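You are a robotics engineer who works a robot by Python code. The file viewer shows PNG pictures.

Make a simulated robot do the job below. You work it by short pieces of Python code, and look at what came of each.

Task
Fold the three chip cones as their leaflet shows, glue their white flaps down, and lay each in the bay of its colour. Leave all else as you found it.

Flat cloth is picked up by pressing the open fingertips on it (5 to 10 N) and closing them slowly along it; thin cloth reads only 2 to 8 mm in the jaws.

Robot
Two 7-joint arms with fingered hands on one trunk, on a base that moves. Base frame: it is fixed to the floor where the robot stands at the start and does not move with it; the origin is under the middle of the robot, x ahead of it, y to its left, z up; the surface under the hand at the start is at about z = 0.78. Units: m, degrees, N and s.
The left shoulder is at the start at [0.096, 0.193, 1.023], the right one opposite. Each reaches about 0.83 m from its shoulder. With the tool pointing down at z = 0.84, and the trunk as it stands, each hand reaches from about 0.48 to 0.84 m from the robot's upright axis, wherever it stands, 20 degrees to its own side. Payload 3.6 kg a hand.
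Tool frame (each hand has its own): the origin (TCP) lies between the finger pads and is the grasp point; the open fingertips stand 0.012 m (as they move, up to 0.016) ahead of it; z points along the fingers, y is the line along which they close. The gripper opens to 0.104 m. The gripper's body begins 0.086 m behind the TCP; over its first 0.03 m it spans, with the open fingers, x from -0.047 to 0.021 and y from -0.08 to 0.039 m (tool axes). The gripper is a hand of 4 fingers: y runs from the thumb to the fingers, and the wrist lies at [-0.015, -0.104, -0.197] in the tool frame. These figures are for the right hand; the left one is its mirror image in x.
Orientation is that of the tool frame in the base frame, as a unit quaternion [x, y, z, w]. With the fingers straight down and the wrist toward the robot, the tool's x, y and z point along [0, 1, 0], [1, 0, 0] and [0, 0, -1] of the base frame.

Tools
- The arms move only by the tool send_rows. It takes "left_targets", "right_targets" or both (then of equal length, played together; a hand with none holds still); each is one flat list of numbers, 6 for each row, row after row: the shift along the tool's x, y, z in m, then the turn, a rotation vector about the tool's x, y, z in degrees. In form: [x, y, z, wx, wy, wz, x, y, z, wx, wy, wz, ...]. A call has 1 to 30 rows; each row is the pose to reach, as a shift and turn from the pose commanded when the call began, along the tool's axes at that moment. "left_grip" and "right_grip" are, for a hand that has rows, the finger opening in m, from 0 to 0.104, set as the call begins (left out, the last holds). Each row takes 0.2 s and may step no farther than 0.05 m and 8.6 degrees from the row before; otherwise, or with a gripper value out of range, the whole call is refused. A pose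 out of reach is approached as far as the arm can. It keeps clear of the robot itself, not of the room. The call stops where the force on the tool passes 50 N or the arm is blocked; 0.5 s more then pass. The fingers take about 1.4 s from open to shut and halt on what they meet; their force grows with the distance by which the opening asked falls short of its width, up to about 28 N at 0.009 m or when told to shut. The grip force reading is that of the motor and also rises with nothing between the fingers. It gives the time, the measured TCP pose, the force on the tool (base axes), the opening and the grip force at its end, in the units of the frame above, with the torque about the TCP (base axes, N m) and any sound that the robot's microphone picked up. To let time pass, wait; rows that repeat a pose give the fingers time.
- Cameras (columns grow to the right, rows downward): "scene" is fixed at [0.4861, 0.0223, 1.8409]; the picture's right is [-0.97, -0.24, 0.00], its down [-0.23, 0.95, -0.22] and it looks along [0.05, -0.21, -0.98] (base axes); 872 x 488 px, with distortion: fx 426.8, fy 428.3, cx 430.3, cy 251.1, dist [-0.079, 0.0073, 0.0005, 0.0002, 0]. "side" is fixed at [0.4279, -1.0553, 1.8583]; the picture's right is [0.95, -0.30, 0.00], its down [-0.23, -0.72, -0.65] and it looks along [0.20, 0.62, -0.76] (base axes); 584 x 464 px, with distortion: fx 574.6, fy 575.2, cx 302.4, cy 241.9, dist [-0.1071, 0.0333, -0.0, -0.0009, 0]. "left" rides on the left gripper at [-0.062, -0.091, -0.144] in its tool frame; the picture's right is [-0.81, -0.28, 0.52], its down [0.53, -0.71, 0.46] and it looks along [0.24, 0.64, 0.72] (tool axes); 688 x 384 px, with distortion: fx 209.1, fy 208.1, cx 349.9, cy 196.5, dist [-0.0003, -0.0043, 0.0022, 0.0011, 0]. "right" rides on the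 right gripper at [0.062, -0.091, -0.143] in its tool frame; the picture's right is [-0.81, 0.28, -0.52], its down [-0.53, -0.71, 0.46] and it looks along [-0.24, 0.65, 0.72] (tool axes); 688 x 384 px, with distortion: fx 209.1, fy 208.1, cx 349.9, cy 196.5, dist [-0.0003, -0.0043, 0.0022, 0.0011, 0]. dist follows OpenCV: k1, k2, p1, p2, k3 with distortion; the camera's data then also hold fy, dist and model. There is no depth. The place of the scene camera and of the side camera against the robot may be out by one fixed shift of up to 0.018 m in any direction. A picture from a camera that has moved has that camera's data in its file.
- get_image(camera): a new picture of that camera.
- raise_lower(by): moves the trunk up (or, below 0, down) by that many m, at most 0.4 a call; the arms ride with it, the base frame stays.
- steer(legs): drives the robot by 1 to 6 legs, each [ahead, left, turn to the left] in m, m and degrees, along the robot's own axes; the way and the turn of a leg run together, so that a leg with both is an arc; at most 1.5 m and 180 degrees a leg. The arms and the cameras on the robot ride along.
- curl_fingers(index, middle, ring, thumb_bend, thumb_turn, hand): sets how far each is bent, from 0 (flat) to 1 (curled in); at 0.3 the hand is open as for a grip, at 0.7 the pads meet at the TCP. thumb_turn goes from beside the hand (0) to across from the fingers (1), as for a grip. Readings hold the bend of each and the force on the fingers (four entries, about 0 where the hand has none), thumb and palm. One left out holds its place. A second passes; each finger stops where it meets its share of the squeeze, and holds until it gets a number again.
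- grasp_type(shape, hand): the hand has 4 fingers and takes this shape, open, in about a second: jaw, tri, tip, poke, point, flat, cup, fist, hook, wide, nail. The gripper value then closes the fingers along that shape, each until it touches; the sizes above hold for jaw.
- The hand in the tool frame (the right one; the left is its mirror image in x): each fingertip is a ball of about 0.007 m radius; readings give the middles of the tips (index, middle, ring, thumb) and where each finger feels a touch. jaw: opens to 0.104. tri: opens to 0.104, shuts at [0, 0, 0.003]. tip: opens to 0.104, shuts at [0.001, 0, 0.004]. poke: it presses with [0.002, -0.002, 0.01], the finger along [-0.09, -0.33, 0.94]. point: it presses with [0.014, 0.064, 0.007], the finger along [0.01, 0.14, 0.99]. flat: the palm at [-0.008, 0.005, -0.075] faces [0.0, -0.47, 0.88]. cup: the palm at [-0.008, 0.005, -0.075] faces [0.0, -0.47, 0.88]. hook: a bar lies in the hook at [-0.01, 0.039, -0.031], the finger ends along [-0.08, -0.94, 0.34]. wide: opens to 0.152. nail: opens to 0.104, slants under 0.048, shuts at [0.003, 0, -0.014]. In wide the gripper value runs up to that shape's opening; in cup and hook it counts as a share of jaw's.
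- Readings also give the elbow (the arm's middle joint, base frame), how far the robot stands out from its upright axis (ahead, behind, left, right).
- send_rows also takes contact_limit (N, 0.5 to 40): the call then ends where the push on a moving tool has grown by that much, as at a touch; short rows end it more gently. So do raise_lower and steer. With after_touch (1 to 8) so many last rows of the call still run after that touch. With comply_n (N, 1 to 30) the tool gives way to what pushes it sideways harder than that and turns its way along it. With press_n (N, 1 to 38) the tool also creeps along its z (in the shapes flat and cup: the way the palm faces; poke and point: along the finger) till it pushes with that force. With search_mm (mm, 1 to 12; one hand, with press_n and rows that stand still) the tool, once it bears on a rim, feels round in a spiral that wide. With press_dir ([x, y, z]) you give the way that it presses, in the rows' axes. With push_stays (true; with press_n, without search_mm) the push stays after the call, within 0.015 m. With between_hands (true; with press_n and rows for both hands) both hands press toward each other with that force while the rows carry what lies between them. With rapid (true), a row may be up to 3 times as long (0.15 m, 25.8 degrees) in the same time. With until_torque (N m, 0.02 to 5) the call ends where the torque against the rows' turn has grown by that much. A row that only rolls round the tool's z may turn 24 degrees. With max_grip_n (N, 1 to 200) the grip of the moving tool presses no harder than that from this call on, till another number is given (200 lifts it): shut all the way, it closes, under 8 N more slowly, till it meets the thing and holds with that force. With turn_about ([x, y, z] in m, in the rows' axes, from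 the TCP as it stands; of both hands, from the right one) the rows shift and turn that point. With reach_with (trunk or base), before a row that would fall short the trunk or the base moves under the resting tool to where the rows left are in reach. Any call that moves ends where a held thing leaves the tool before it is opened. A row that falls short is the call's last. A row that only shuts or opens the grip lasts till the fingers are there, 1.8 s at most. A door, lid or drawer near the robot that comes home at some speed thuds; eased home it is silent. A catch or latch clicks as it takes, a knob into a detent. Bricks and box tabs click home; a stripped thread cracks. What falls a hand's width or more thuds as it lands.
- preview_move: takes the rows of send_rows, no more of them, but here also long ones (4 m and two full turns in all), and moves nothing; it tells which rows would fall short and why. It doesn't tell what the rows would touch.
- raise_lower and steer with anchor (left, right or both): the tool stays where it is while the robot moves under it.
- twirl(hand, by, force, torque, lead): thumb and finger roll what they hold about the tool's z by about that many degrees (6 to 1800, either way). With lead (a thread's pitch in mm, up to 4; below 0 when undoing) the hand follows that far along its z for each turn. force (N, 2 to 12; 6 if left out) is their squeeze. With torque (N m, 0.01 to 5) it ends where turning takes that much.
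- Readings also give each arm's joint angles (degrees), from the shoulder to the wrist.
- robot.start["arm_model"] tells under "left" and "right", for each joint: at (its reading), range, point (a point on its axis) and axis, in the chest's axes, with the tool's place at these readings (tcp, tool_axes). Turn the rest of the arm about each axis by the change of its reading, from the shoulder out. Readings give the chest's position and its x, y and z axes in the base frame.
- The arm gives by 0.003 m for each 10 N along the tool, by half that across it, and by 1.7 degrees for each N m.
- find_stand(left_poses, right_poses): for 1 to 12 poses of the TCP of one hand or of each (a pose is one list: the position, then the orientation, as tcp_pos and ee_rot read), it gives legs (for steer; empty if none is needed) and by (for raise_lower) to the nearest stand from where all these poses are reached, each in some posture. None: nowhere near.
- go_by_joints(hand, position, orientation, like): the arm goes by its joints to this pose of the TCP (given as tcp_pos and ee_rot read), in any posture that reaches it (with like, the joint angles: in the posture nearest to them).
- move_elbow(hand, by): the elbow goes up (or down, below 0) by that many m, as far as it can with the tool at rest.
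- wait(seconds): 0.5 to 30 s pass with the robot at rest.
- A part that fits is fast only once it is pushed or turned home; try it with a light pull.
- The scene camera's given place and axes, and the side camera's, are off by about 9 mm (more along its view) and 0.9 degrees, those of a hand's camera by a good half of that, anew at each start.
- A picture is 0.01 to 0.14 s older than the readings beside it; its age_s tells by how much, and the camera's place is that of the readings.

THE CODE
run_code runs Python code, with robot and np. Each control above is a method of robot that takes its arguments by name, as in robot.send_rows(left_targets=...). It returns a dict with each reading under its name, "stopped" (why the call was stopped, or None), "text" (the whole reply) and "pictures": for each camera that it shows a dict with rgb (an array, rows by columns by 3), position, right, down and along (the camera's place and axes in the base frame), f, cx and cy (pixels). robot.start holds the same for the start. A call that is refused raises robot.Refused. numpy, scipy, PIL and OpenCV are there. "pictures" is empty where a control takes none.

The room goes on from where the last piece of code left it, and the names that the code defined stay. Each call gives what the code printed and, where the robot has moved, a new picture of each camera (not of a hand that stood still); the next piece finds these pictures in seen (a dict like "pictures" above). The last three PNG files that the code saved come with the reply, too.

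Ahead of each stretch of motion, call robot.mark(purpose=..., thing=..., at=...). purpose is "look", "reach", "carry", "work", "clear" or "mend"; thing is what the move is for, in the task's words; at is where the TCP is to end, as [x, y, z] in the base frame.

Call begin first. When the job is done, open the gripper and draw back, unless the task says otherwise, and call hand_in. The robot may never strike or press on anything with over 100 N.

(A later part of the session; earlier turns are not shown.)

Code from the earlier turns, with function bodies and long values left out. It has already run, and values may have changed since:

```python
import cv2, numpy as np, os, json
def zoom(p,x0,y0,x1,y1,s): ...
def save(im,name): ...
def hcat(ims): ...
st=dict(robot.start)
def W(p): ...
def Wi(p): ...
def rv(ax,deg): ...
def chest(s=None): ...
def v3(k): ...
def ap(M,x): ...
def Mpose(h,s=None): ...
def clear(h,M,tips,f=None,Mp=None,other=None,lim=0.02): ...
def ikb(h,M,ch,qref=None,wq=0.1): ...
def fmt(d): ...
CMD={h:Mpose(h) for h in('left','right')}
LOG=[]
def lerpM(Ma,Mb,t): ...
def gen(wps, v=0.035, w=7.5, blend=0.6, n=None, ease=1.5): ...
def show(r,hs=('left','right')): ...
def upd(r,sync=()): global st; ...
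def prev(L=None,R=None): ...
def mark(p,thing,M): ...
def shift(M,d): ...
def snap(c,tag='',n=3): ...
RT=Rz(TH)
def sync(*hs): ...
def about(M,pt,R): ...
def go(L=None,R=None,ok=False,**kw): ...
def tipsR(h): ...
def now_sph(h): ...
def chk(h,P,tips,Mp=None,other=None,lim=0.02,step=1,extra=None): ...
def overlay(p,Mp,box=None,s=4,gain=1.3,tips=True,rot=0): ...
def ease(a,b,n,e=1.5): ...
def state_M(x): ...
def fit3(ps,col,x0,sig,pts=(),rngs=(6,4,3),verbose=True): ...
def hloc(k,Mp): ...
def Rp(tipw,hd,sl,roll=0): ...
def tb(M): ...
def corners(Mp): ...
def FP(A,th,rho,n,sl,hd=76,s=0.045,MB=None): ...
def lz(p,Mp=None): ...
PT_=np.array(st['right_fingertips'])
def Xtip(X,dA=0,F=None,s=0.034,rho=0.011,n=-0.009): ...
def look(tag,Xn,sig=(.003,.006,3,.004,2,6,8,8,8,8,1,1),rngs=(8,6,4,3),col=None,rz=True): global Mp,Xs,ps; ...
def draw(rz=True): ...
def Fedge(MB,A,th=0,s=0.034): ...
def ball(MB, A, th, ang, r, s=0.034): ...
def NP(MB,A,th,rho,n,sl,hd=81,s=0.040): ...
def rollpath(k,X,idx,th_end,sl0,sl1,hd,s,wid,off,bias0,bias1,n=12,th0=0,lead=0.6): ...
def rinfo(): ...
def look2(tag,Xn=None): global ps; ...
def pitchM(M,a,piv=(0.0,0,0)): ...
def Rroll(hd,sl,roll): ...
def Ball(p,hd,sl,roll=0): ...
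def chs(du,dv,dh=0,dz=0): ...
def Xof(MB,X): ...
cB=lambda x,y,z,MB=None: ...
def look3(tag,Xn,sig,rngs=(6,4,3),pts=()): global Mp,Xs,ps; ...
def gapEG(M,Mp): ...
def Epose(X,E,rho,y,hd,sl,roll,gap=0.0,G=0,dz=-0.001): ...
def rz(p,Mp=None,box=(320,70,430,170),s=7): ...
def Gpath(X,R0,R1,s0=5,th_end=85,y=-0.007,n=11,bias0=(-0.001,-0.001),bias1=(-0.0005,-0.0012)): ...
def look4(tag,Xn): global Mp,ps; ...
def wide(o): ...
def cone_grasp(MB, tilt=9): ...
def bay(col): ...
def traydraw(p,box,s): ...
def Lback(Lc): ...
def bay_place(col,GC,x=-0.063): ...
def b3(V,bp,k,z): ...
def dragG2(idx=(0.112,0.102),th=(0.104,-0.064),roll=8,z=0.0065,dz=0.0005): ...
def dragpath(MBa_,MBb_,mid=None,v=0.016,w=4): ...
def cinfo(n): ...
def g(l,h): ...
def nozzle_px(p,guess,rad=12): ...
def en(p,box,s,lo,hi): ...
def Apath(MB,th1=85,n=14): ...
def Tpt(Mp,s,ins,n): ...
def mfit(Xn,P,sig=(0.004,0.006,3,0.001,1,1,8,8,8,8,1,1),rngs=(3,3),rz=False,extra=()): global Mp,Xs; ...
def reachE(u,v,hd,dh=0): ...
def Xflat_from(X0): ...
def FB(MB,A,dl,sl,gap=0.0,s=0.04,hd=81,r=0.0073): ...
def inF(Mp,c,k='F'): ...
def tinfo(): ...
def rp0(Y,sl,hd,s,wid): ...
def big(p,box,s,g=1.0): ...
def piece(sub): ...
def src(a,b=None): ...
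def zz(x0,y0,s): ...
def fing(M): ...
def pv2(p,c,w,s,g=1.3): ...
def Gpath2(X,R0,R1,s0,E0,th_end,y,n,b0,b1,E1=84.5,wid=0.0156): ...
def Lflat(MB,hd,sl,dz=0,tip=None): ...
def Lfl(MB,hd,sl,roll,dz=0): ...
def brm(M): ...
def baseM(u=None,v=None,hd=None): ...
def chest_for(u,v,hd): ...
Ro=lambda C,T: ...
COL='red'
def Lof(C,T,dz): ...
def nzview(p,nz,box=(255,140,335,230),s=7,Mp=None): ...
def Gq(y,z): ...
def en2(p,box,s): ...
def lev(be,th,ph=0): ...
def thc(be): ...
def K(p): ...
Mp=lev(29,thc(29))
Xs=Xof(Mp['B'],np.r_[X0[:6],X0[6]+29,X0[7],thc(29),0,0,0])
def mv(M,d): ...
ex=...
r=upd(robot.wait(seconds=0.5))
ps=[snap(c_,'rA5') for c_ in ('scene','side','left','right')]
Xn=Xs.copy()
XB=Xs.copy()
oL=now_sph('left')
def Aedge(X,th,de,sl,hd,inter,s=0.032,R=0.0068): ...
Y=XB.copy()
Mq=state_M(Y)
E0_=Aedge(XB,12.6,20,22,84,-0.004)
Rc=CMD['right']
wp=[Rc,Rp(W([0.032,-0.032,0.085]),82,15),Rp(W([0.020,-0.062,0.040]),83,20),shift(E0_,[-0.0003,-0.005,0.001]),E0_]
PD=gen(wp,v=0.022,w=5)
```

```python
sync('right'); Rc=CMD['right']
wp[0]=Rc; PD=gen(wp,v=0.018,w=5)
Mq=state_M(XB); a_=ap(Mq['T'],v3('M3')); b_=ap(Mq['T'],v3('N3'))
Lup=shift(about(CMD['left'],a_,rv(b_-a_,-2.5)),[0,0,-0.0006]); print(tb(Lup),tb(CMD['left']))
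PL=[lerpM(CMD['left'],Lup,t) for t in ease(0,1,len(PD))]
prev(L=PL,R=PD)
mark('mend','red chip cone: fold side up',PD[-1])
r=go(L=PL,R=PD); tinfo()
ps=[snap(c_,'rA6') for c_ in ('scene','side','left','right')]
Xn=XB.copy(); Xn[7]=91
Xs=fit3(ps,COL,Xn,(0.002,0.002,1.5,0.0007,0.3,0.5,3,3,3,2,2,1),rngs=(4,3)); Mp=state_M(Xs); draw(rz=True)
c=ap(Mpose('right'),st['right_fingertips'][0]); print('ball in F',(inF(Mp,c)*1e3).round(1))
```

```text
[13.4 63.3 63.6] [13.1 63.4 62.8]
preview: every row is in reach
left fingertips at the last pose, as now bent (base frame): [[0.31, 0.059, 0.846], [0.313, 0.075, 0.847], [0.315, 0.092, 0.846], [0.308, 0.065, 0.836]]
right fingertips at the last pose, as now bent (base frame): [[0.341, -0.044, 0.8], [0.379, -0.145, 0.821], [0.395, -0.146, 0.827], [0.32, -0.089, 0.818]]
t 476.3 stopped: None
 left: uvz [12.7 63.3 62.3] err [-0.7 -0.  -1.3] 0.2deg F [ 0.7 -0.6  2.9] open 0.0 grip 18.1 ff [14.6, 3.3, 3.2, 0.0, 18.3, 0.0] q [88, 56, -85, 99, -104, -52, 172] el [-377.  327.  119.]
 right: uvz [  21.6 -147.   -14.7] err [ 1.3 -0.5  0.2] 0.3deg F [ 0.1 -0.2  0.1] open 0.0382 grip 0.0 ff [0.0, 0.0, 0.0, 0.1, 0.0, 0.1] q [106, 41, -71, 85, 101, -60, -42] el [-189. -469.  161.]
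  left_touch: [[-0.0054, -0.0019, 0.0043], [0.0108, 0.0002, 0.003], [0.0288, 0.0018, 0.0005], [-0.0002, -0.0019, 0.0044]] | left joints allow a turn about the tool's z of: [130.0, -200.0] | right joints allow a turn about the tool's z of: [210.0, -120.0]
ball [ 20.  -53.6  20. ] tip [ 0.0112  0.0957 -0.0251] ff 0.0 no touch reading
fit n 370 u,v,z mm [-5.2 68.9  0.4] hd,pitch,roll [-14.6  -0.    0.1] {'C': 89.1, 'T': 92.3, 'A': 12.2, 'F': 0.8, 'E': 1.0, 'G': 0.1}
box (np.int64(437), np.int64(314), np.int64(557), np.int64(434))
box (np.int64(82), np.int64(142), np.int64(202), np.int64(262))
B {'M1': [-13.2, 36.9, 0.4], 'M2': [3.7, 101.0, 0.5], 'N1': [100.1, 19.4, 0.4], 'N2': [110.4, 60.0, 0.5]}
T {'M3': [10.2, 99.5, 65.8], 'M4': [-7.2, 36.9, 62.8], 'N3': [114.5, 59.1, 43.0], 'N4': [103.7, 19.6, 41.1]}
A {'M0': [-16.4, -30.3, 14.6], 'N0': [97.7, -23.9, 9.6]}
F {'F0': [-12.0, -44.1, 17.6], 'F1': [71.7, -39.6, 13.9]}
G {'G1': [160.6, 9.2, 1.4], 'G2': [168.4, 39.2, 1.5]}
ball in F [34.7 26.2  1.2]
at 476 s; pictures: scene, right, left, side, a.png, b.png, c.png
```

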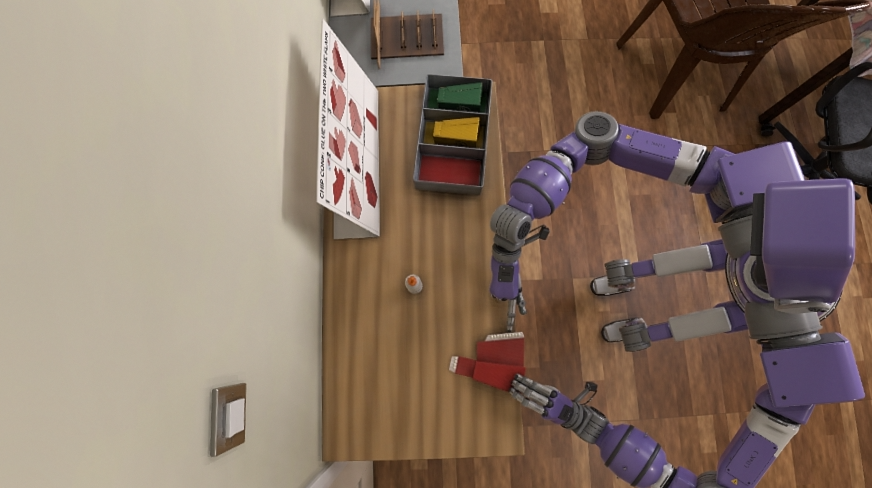

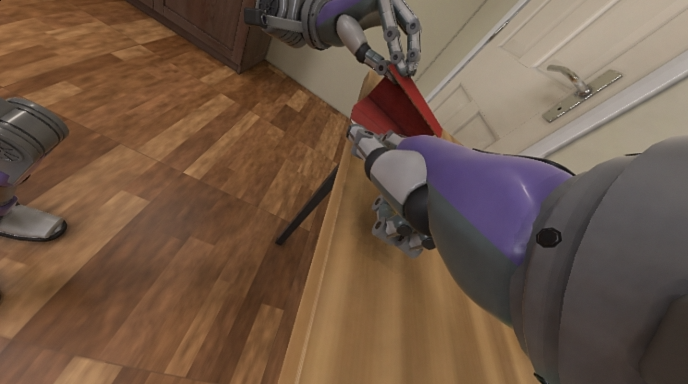

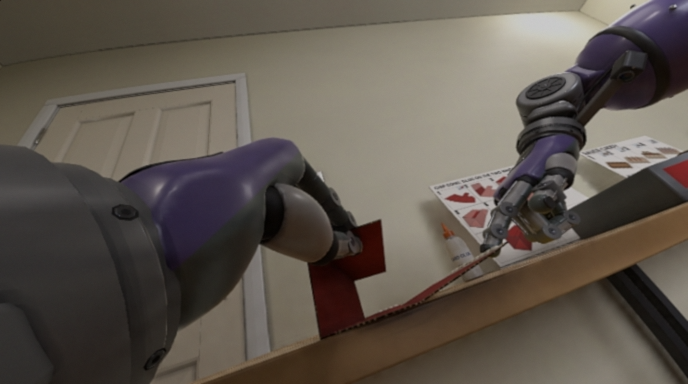

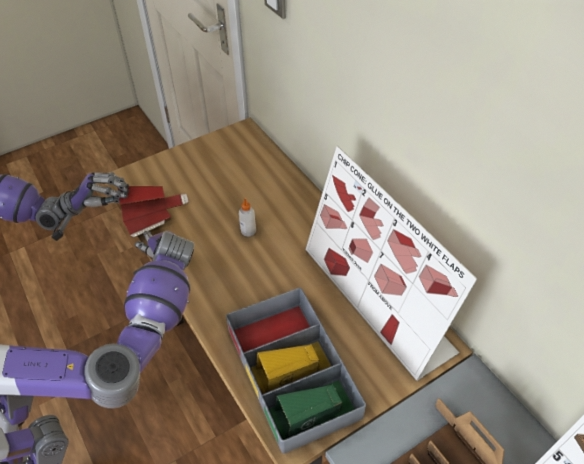

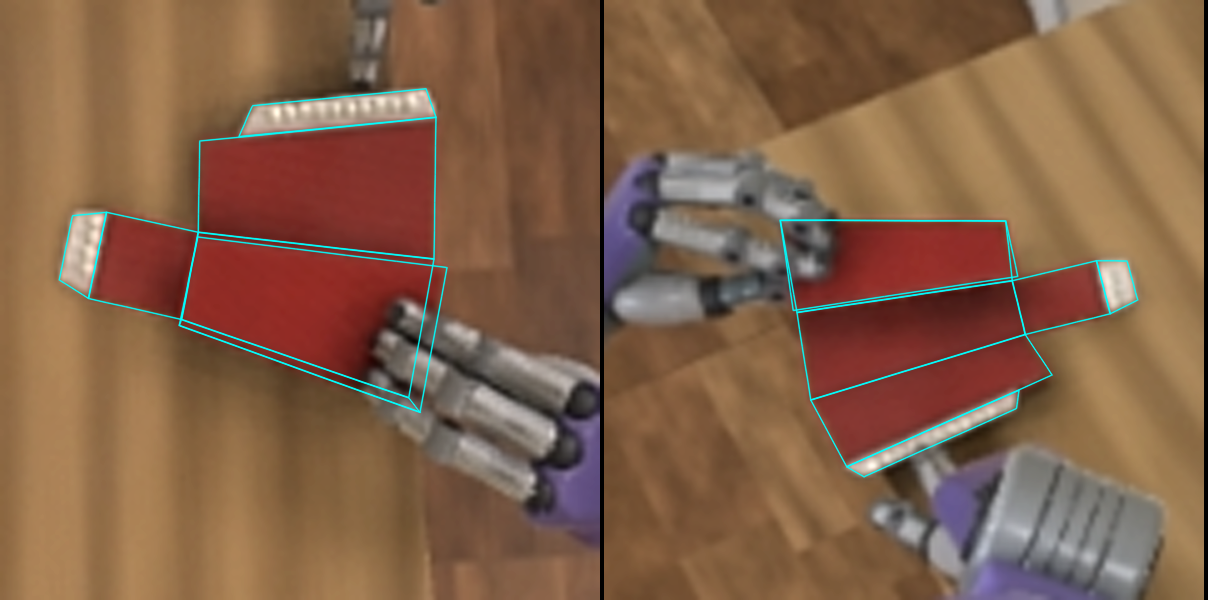

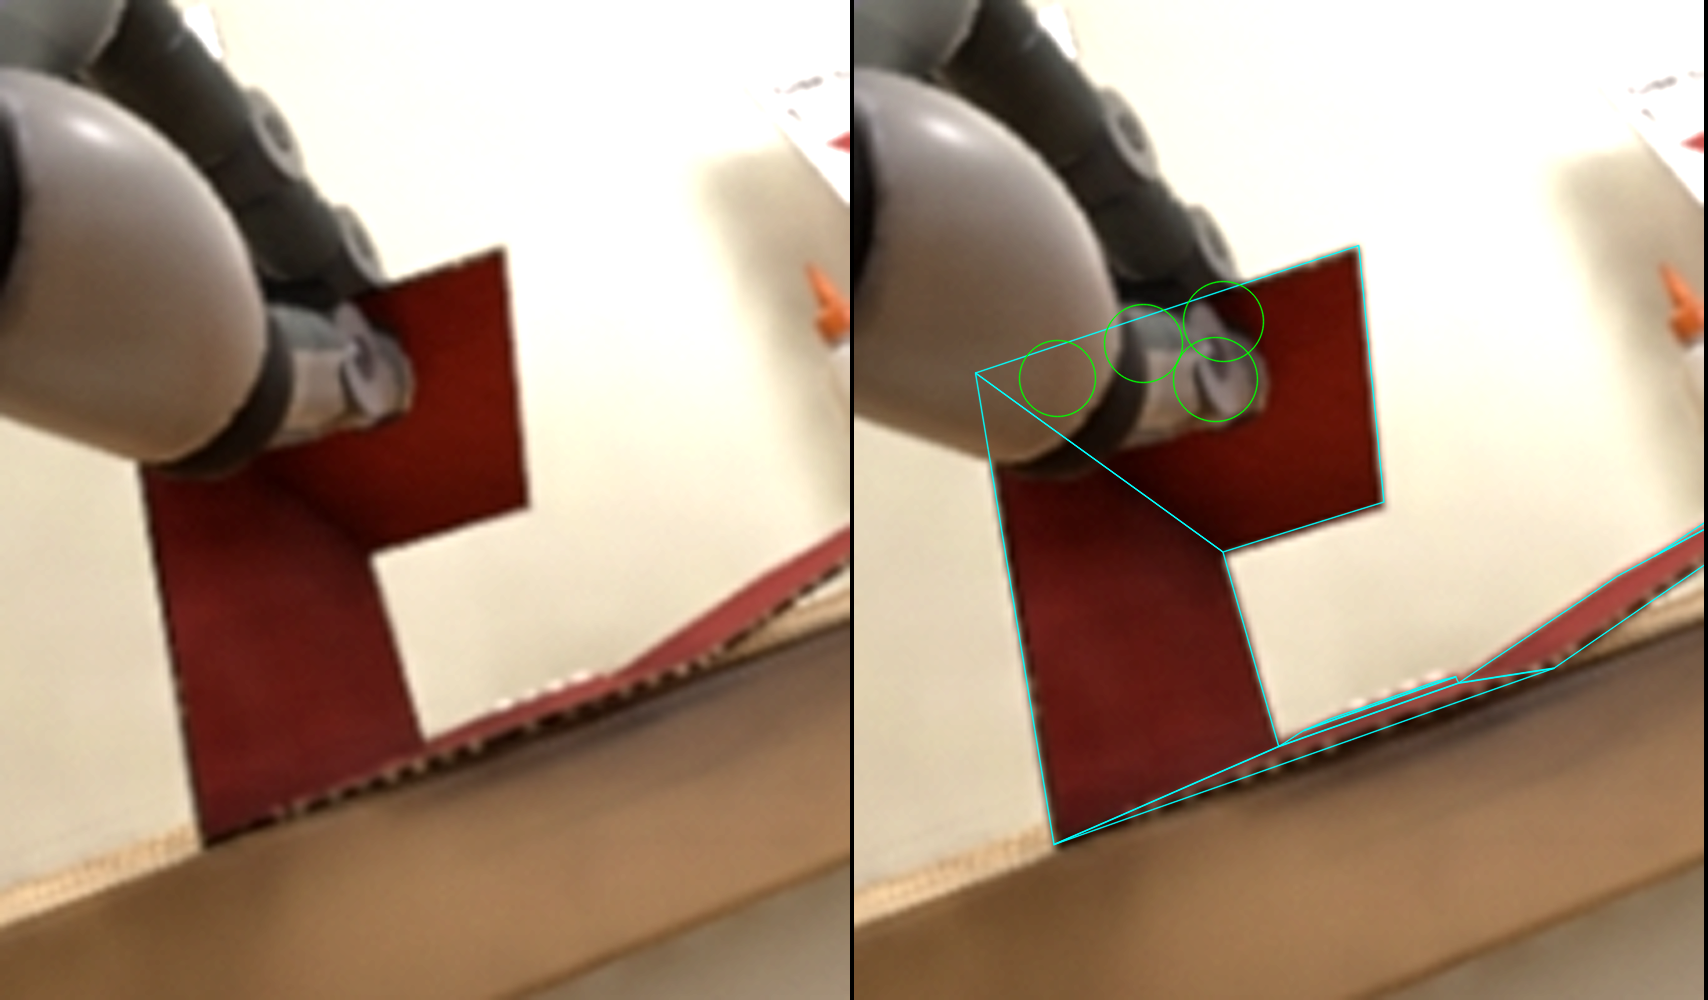

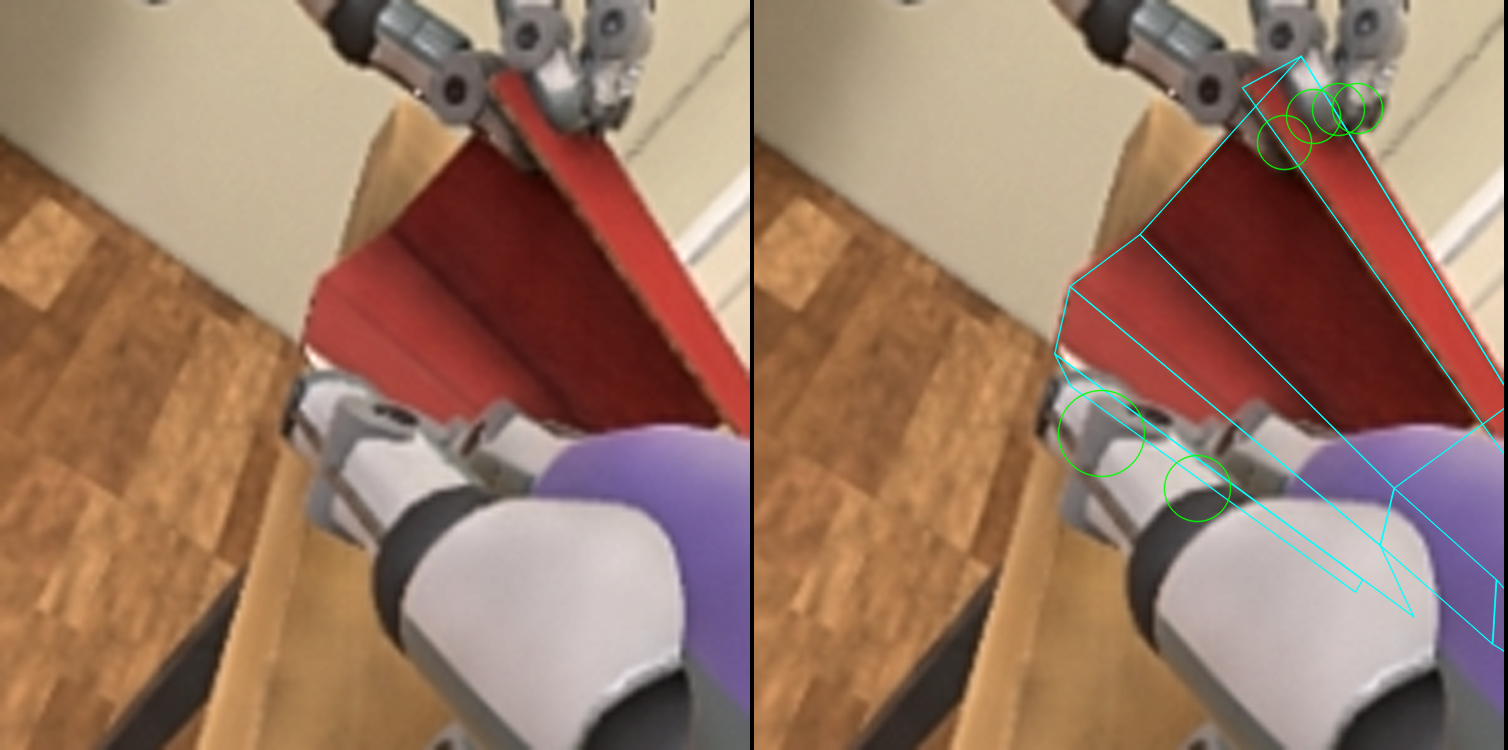

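```python
bx=(460,215,530,285)
save(hcat([np.clip(zoom(ps[2],*bx,12)*1.6,0,255).astype(np.uint8),overlay(ps[2],Mp,box=bx,s=12,gain=1.6)]),'c.png')
XB=Xs.copy(); XB[3:6]=[0.0006,0,0]
Rc=CMD['right']; off_=c-ap(Rc,PT_[0]); print('actual-cmd ball',(off_@RT*1e3).round(1))
KE=[(12.6,19,22,84,0.0015),(16,19,22,84,0.0022),(22,19,22,84,0.0027),(32,20,23,84,0.0027),(45,22,25,83,0.0025),(58,25,27,82,0.0022),(70,27,29,82,0.002),(80,29,31,81,0.002),(87,30,32,81,0.002)]
WE=[mv(Aedge(XB,*k,s=0.0335),-off_+np.array([0,0,-0.001])*min(1,max(0,(k[0]-20)/40))) for k in KE]
for M in WE: print((Wi(ap(M,PT_[0])+off_)*1e3).round(1))
PE1=gen([Rc,WE[0]],n=3); PE2=gen(WE,v=0.0075,w=3,ease=2.0); print(len(PE1),len(PE2))
chk('right',PE1+PE2,PT_,other=now_sph('left'),lim=0.03);
```

```text
actual-cmd ball [ 2.4 -0.8  0.2]
[ 18.5 -47.3  19.8]
[ 18.8 -45.5  23.9]
[ 19.1 -42.7  30.7]
[ 20.  -36.9  42.1]
[ 21.5 -26.7  55.4]
[ 23.4 -13.7  66.1]
[25.4  0.2 73.3]
[27.2 12.8 77.1]
[28.5 21.9 78.3]
3 16
right 19 rows margin 45 maxstep 2 (array([107.,  41., -72.,  86., 102., -59., -42.]), array([125.,  28., -82.,  80., 100., -66., -24.]))
    table:13(idx7@1) other:25(idx7/idx7@18)
at 476 s; pictures: c.png
```

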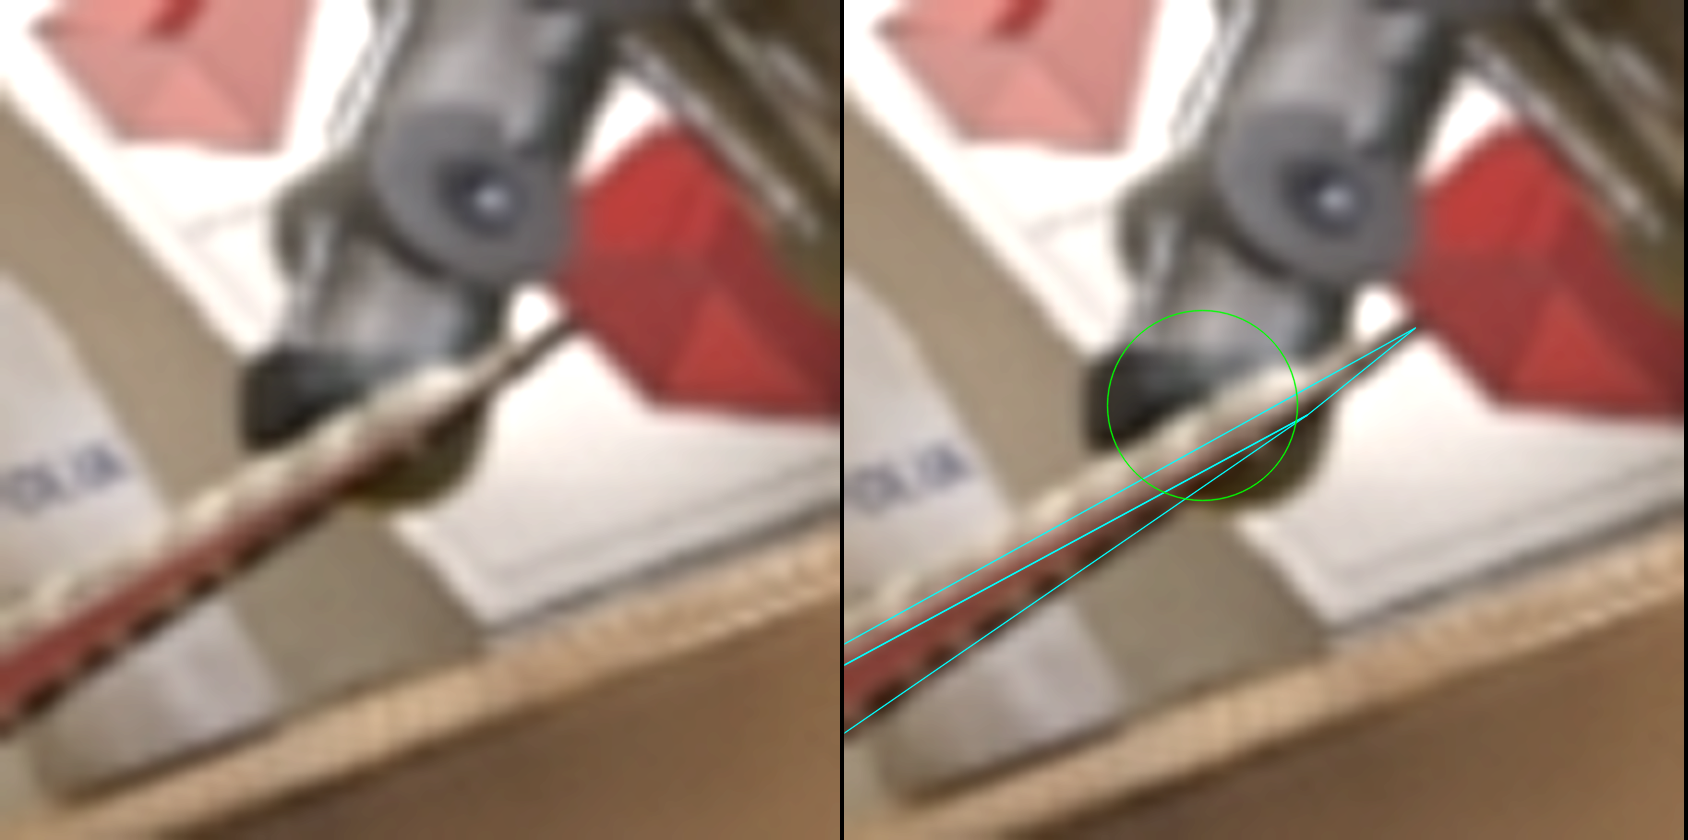

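```python
mark('mend','red chip cone: fold side up',WE[-1])
r=go(R=PE1); tinfo(); show(r,('left',))
pl=snap('left','rA7')
save(hcat([np.clip(zoom(pl,*bx,12)*1.6,0,255).astype(np.uint8),overlay(pl,Mp,box=bx,s=12,gain=1.6)]),'c.png')
c=ap(Mpose('right'),st['right_fingertips'][0]); print('ball in F',(inF(Mp,c)*1e3).round(1))
```

```text
t 477.3 stopped: None
 right: uvz [  18.7 -140.8  -16.4] err [-0.1 -0.7 -1.4] 0.3deg F [-0.  -0.5  0.5] open 0.0382 grip 0.0 ff [0.5, 0.0, 0.0, 0.0, 0.1, 0.0] q [107, 41, -73, 86, 102, -58, -41] el [-185. -464.  162.]
  left_touch: [[-0.005, -0.0008, 0.0042], [0.0115, 0.0004, 0.0033], [0.0276, 0.0019, 0.0001], [-0.0002, -0.0019, 0.0041]] | right_touch: [[0.0132, 0.1017, -0.0211], -, -, -] | right joints allow a turn about the tool's z of: [200.0, -120.0]
ball [ 16.7 -47.9  17.9] tip [ 0.0116  0.0952 -0.0248] ff 0.5 touch along/up/side 7.5 -0.2 1.6
t 477.3 stopped: None
 left: uvz [12.4 63.3 62.2] err [-1.  -0.  -1.4] 0.1deg F [-0.9 -0.8  3.7] open 0.0 grip 18.4 ff [14.7, 3.2, 3.7, 0.0, 18.7, 0.1] q [88, 56, -85, 99, -104, -52, 172] el [-377.  327.  119.]
  left_touch: [[-0.005, -0.0008, 0.0042], [0.0115, 0.0004, 0.0033], [0.0276, 0.0019, 0.0001], [-0.0002, -0.0019, 0.0041]] | right_touch: [[0.0132, 0.1017, -0.0211], -, -, -] | right joints allow a turn about the tool's z of: [200.0, -120.0]
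ball in F [31.8 19.9  0.4]
at 477 s; pictures: scene, right, side, c.png
```

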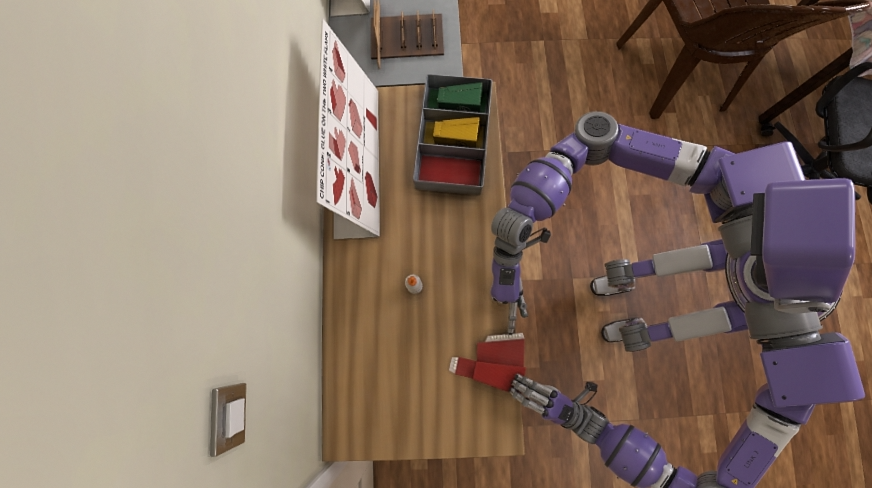

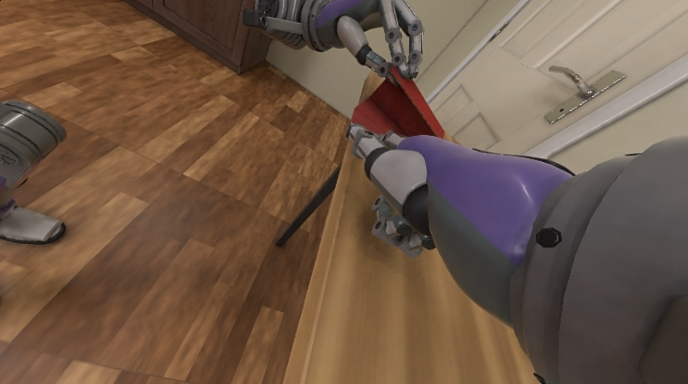

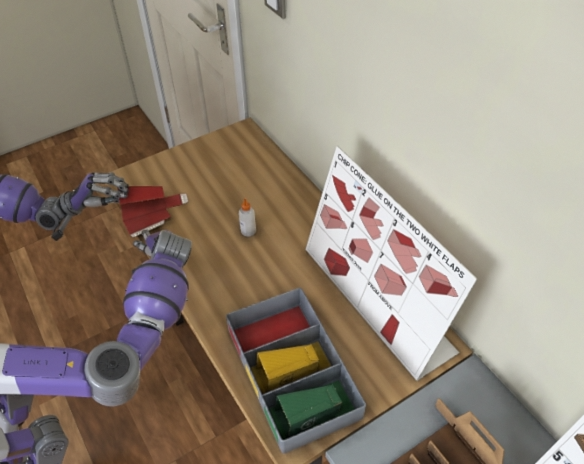

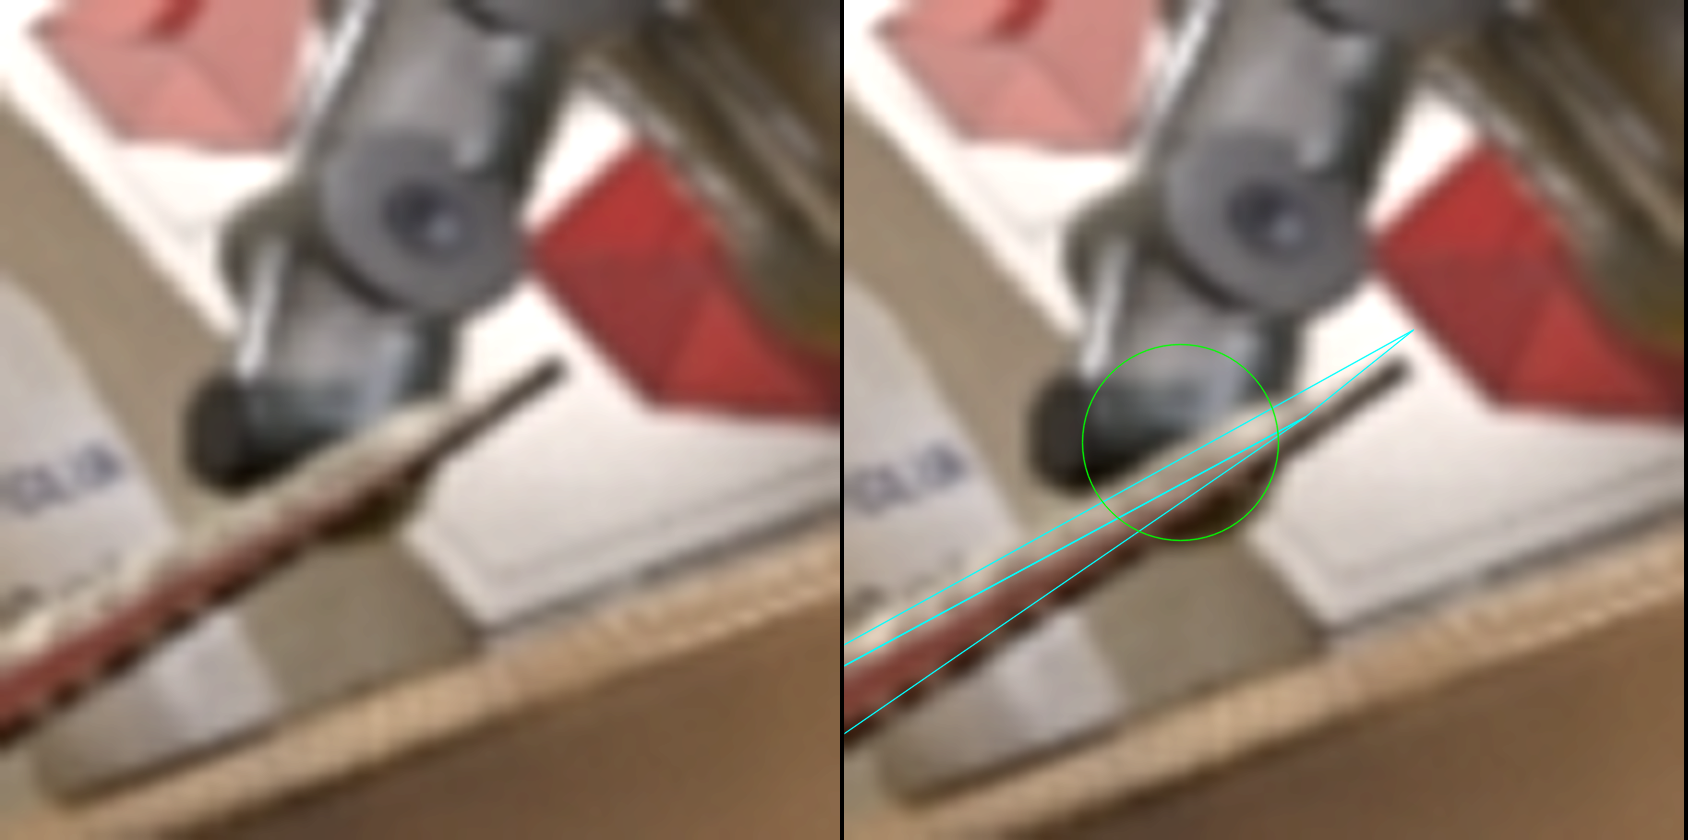

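```python
KE=[(16,22,22,84,0.0032),(22,22,22,84,0.0039),(32,22,23,84,0.0039),(45,24,25,83,0.0035),(58,26,27,82,0.003),(70,28,29,82,0.0027),(80,30,31,81,0.0025),(86,31,32,81,0.0025)]
off2=np.array(0.5*(off_+c-ap(CMD['right'],PT_[0]))); print(off2@RT*1e3)
WE=[CMD['right']]+[mv(Aedge(XB,*k,s=0.0325),-off2+np.array([0,0,-0.001])*min(1,max(0,(k[0]-20)/40))) for k in KE]
PE2=gen(WE,v=0.0072,w=3,ease=2.0); print([(Wi(ap(M,PT_[0])+off2)*1e3).round(1).tolist() for M in PE2])
mark('mend','red chip cone: fold side up',PE2[-1])
r=go(R=PE2); tinfo(); show(r,('left',))
ps=[snap(c_,'rA8') for c_ in ('scene','side','left','right')]
Xs=XB.copy(); Xs[1]+=0.003; Xs[6]=92; Xs[8]=86; Mp=state_M(Xs); draw(rz=True)
```

```text
[ 1.4622 -1.1283 -0.8002]
[[17.7, -46.7, 20.4], [17.9, -44.3, 24.9], [18.2, -41.4, 31.1], [18.7, -38.5, 36.8], [19.1, -35.5, 42.2], [19.6, -32.0, 47.2], [20.2, -28.2, 52.1], [20.8, -24.1, 56.6], [21.5, -19.5, 60.8], [22.2, -14.6, 64.7], [23.0, -9.3, 68.1], [23.8, -3.7, 71.2], [24.7, 2.2, 73.8], [25.6, 8.3, 75.8], [26.5, 14.7, 77.5], [27.2, 19.7, 78.3], [27.4, 21.3, 78.5]]
t 481.1 stopped: None
 right: uvz [ 23.1 -76.3  61.4] err [ 0.1 -0.5  0.1] 0.4deg F [-0.5  0.2  0.4] open 0.0381 grip 0.1 ff [0.0, 0.0, 0.0, 0.0, 0.0, 0.1] q [121, 26, -76, 79, 95, -70, -24] el [-147. -394.  217.]
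  left_touch: [[-0.0084, 0.0012, 0.0049], [0.0106, 0.0007, 0.0032], [0.0284, 0.0009, 0.0], [-0.0014, -0.0008, 0.0026]] | right joints allow a turn about the tool's z of: [170.0, -60.0]
ball [26.4 21.  79.4] tip [ 0.0117  0.095  -0.0254] ff 0.0 no touch reading
t 481.1 stopped: None
 left: uvz [12.6 63.4 62.4] err [-0.8  0.1 -1.2] 0.1deg F [ 0.1 -0.9  2.5] open 0.0 grip 17.7 ff [10.0, 4.4, 4.1, 0.1, 15.2, 0.1] q [88, 56, -85, 99, -104, -52, 172] el [-379.  325.  118.]
  left_touch: [[-0.0084, 0.0012, 0.0049], [0.0106, 0.0007, 0.0032], [0.0284, 0.0009, 0.0], [-0.0014, -0.0008, 0.0026]] | right joints allow a turn about the tool's z of: [170.0, -60.0]
box (np.int64(437), np.int64(315), np.int64(557), np.int64(435))
box (np.int64(81), np.int64(141), np.int64(201), np.int64(261))
B {'M1': [-13.2, 39.9, 0.6], 'M2': [3.7, 104.0, 0.6], 'N1': [100.1, 22.4, 0.6], 'N2': [110.4, 63.0, 0.6]}
T {'M3': [9.0, 99.5, 65.8], 'M4': [-8.2, 37.2, 59.7], 'N3': [113.7, 60.2, 43.1], 'N4': [103.0, 20.8, 39.2]}
A {'M0': [-6.9, 34.1, 68.9], 'N0': [103.8, 18.7, 44.7]}
F {'F0': [-0.6, 32.4, 82.1], 'F1': [80.6, 21.1, 64.6]}
G {'G1': [160.6, 12.2, 1.6], 'G2': [168.4, 42.2, 1.6]}
at 481 s; pictures: scene, right, side, a.png, b.png, c.png
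```

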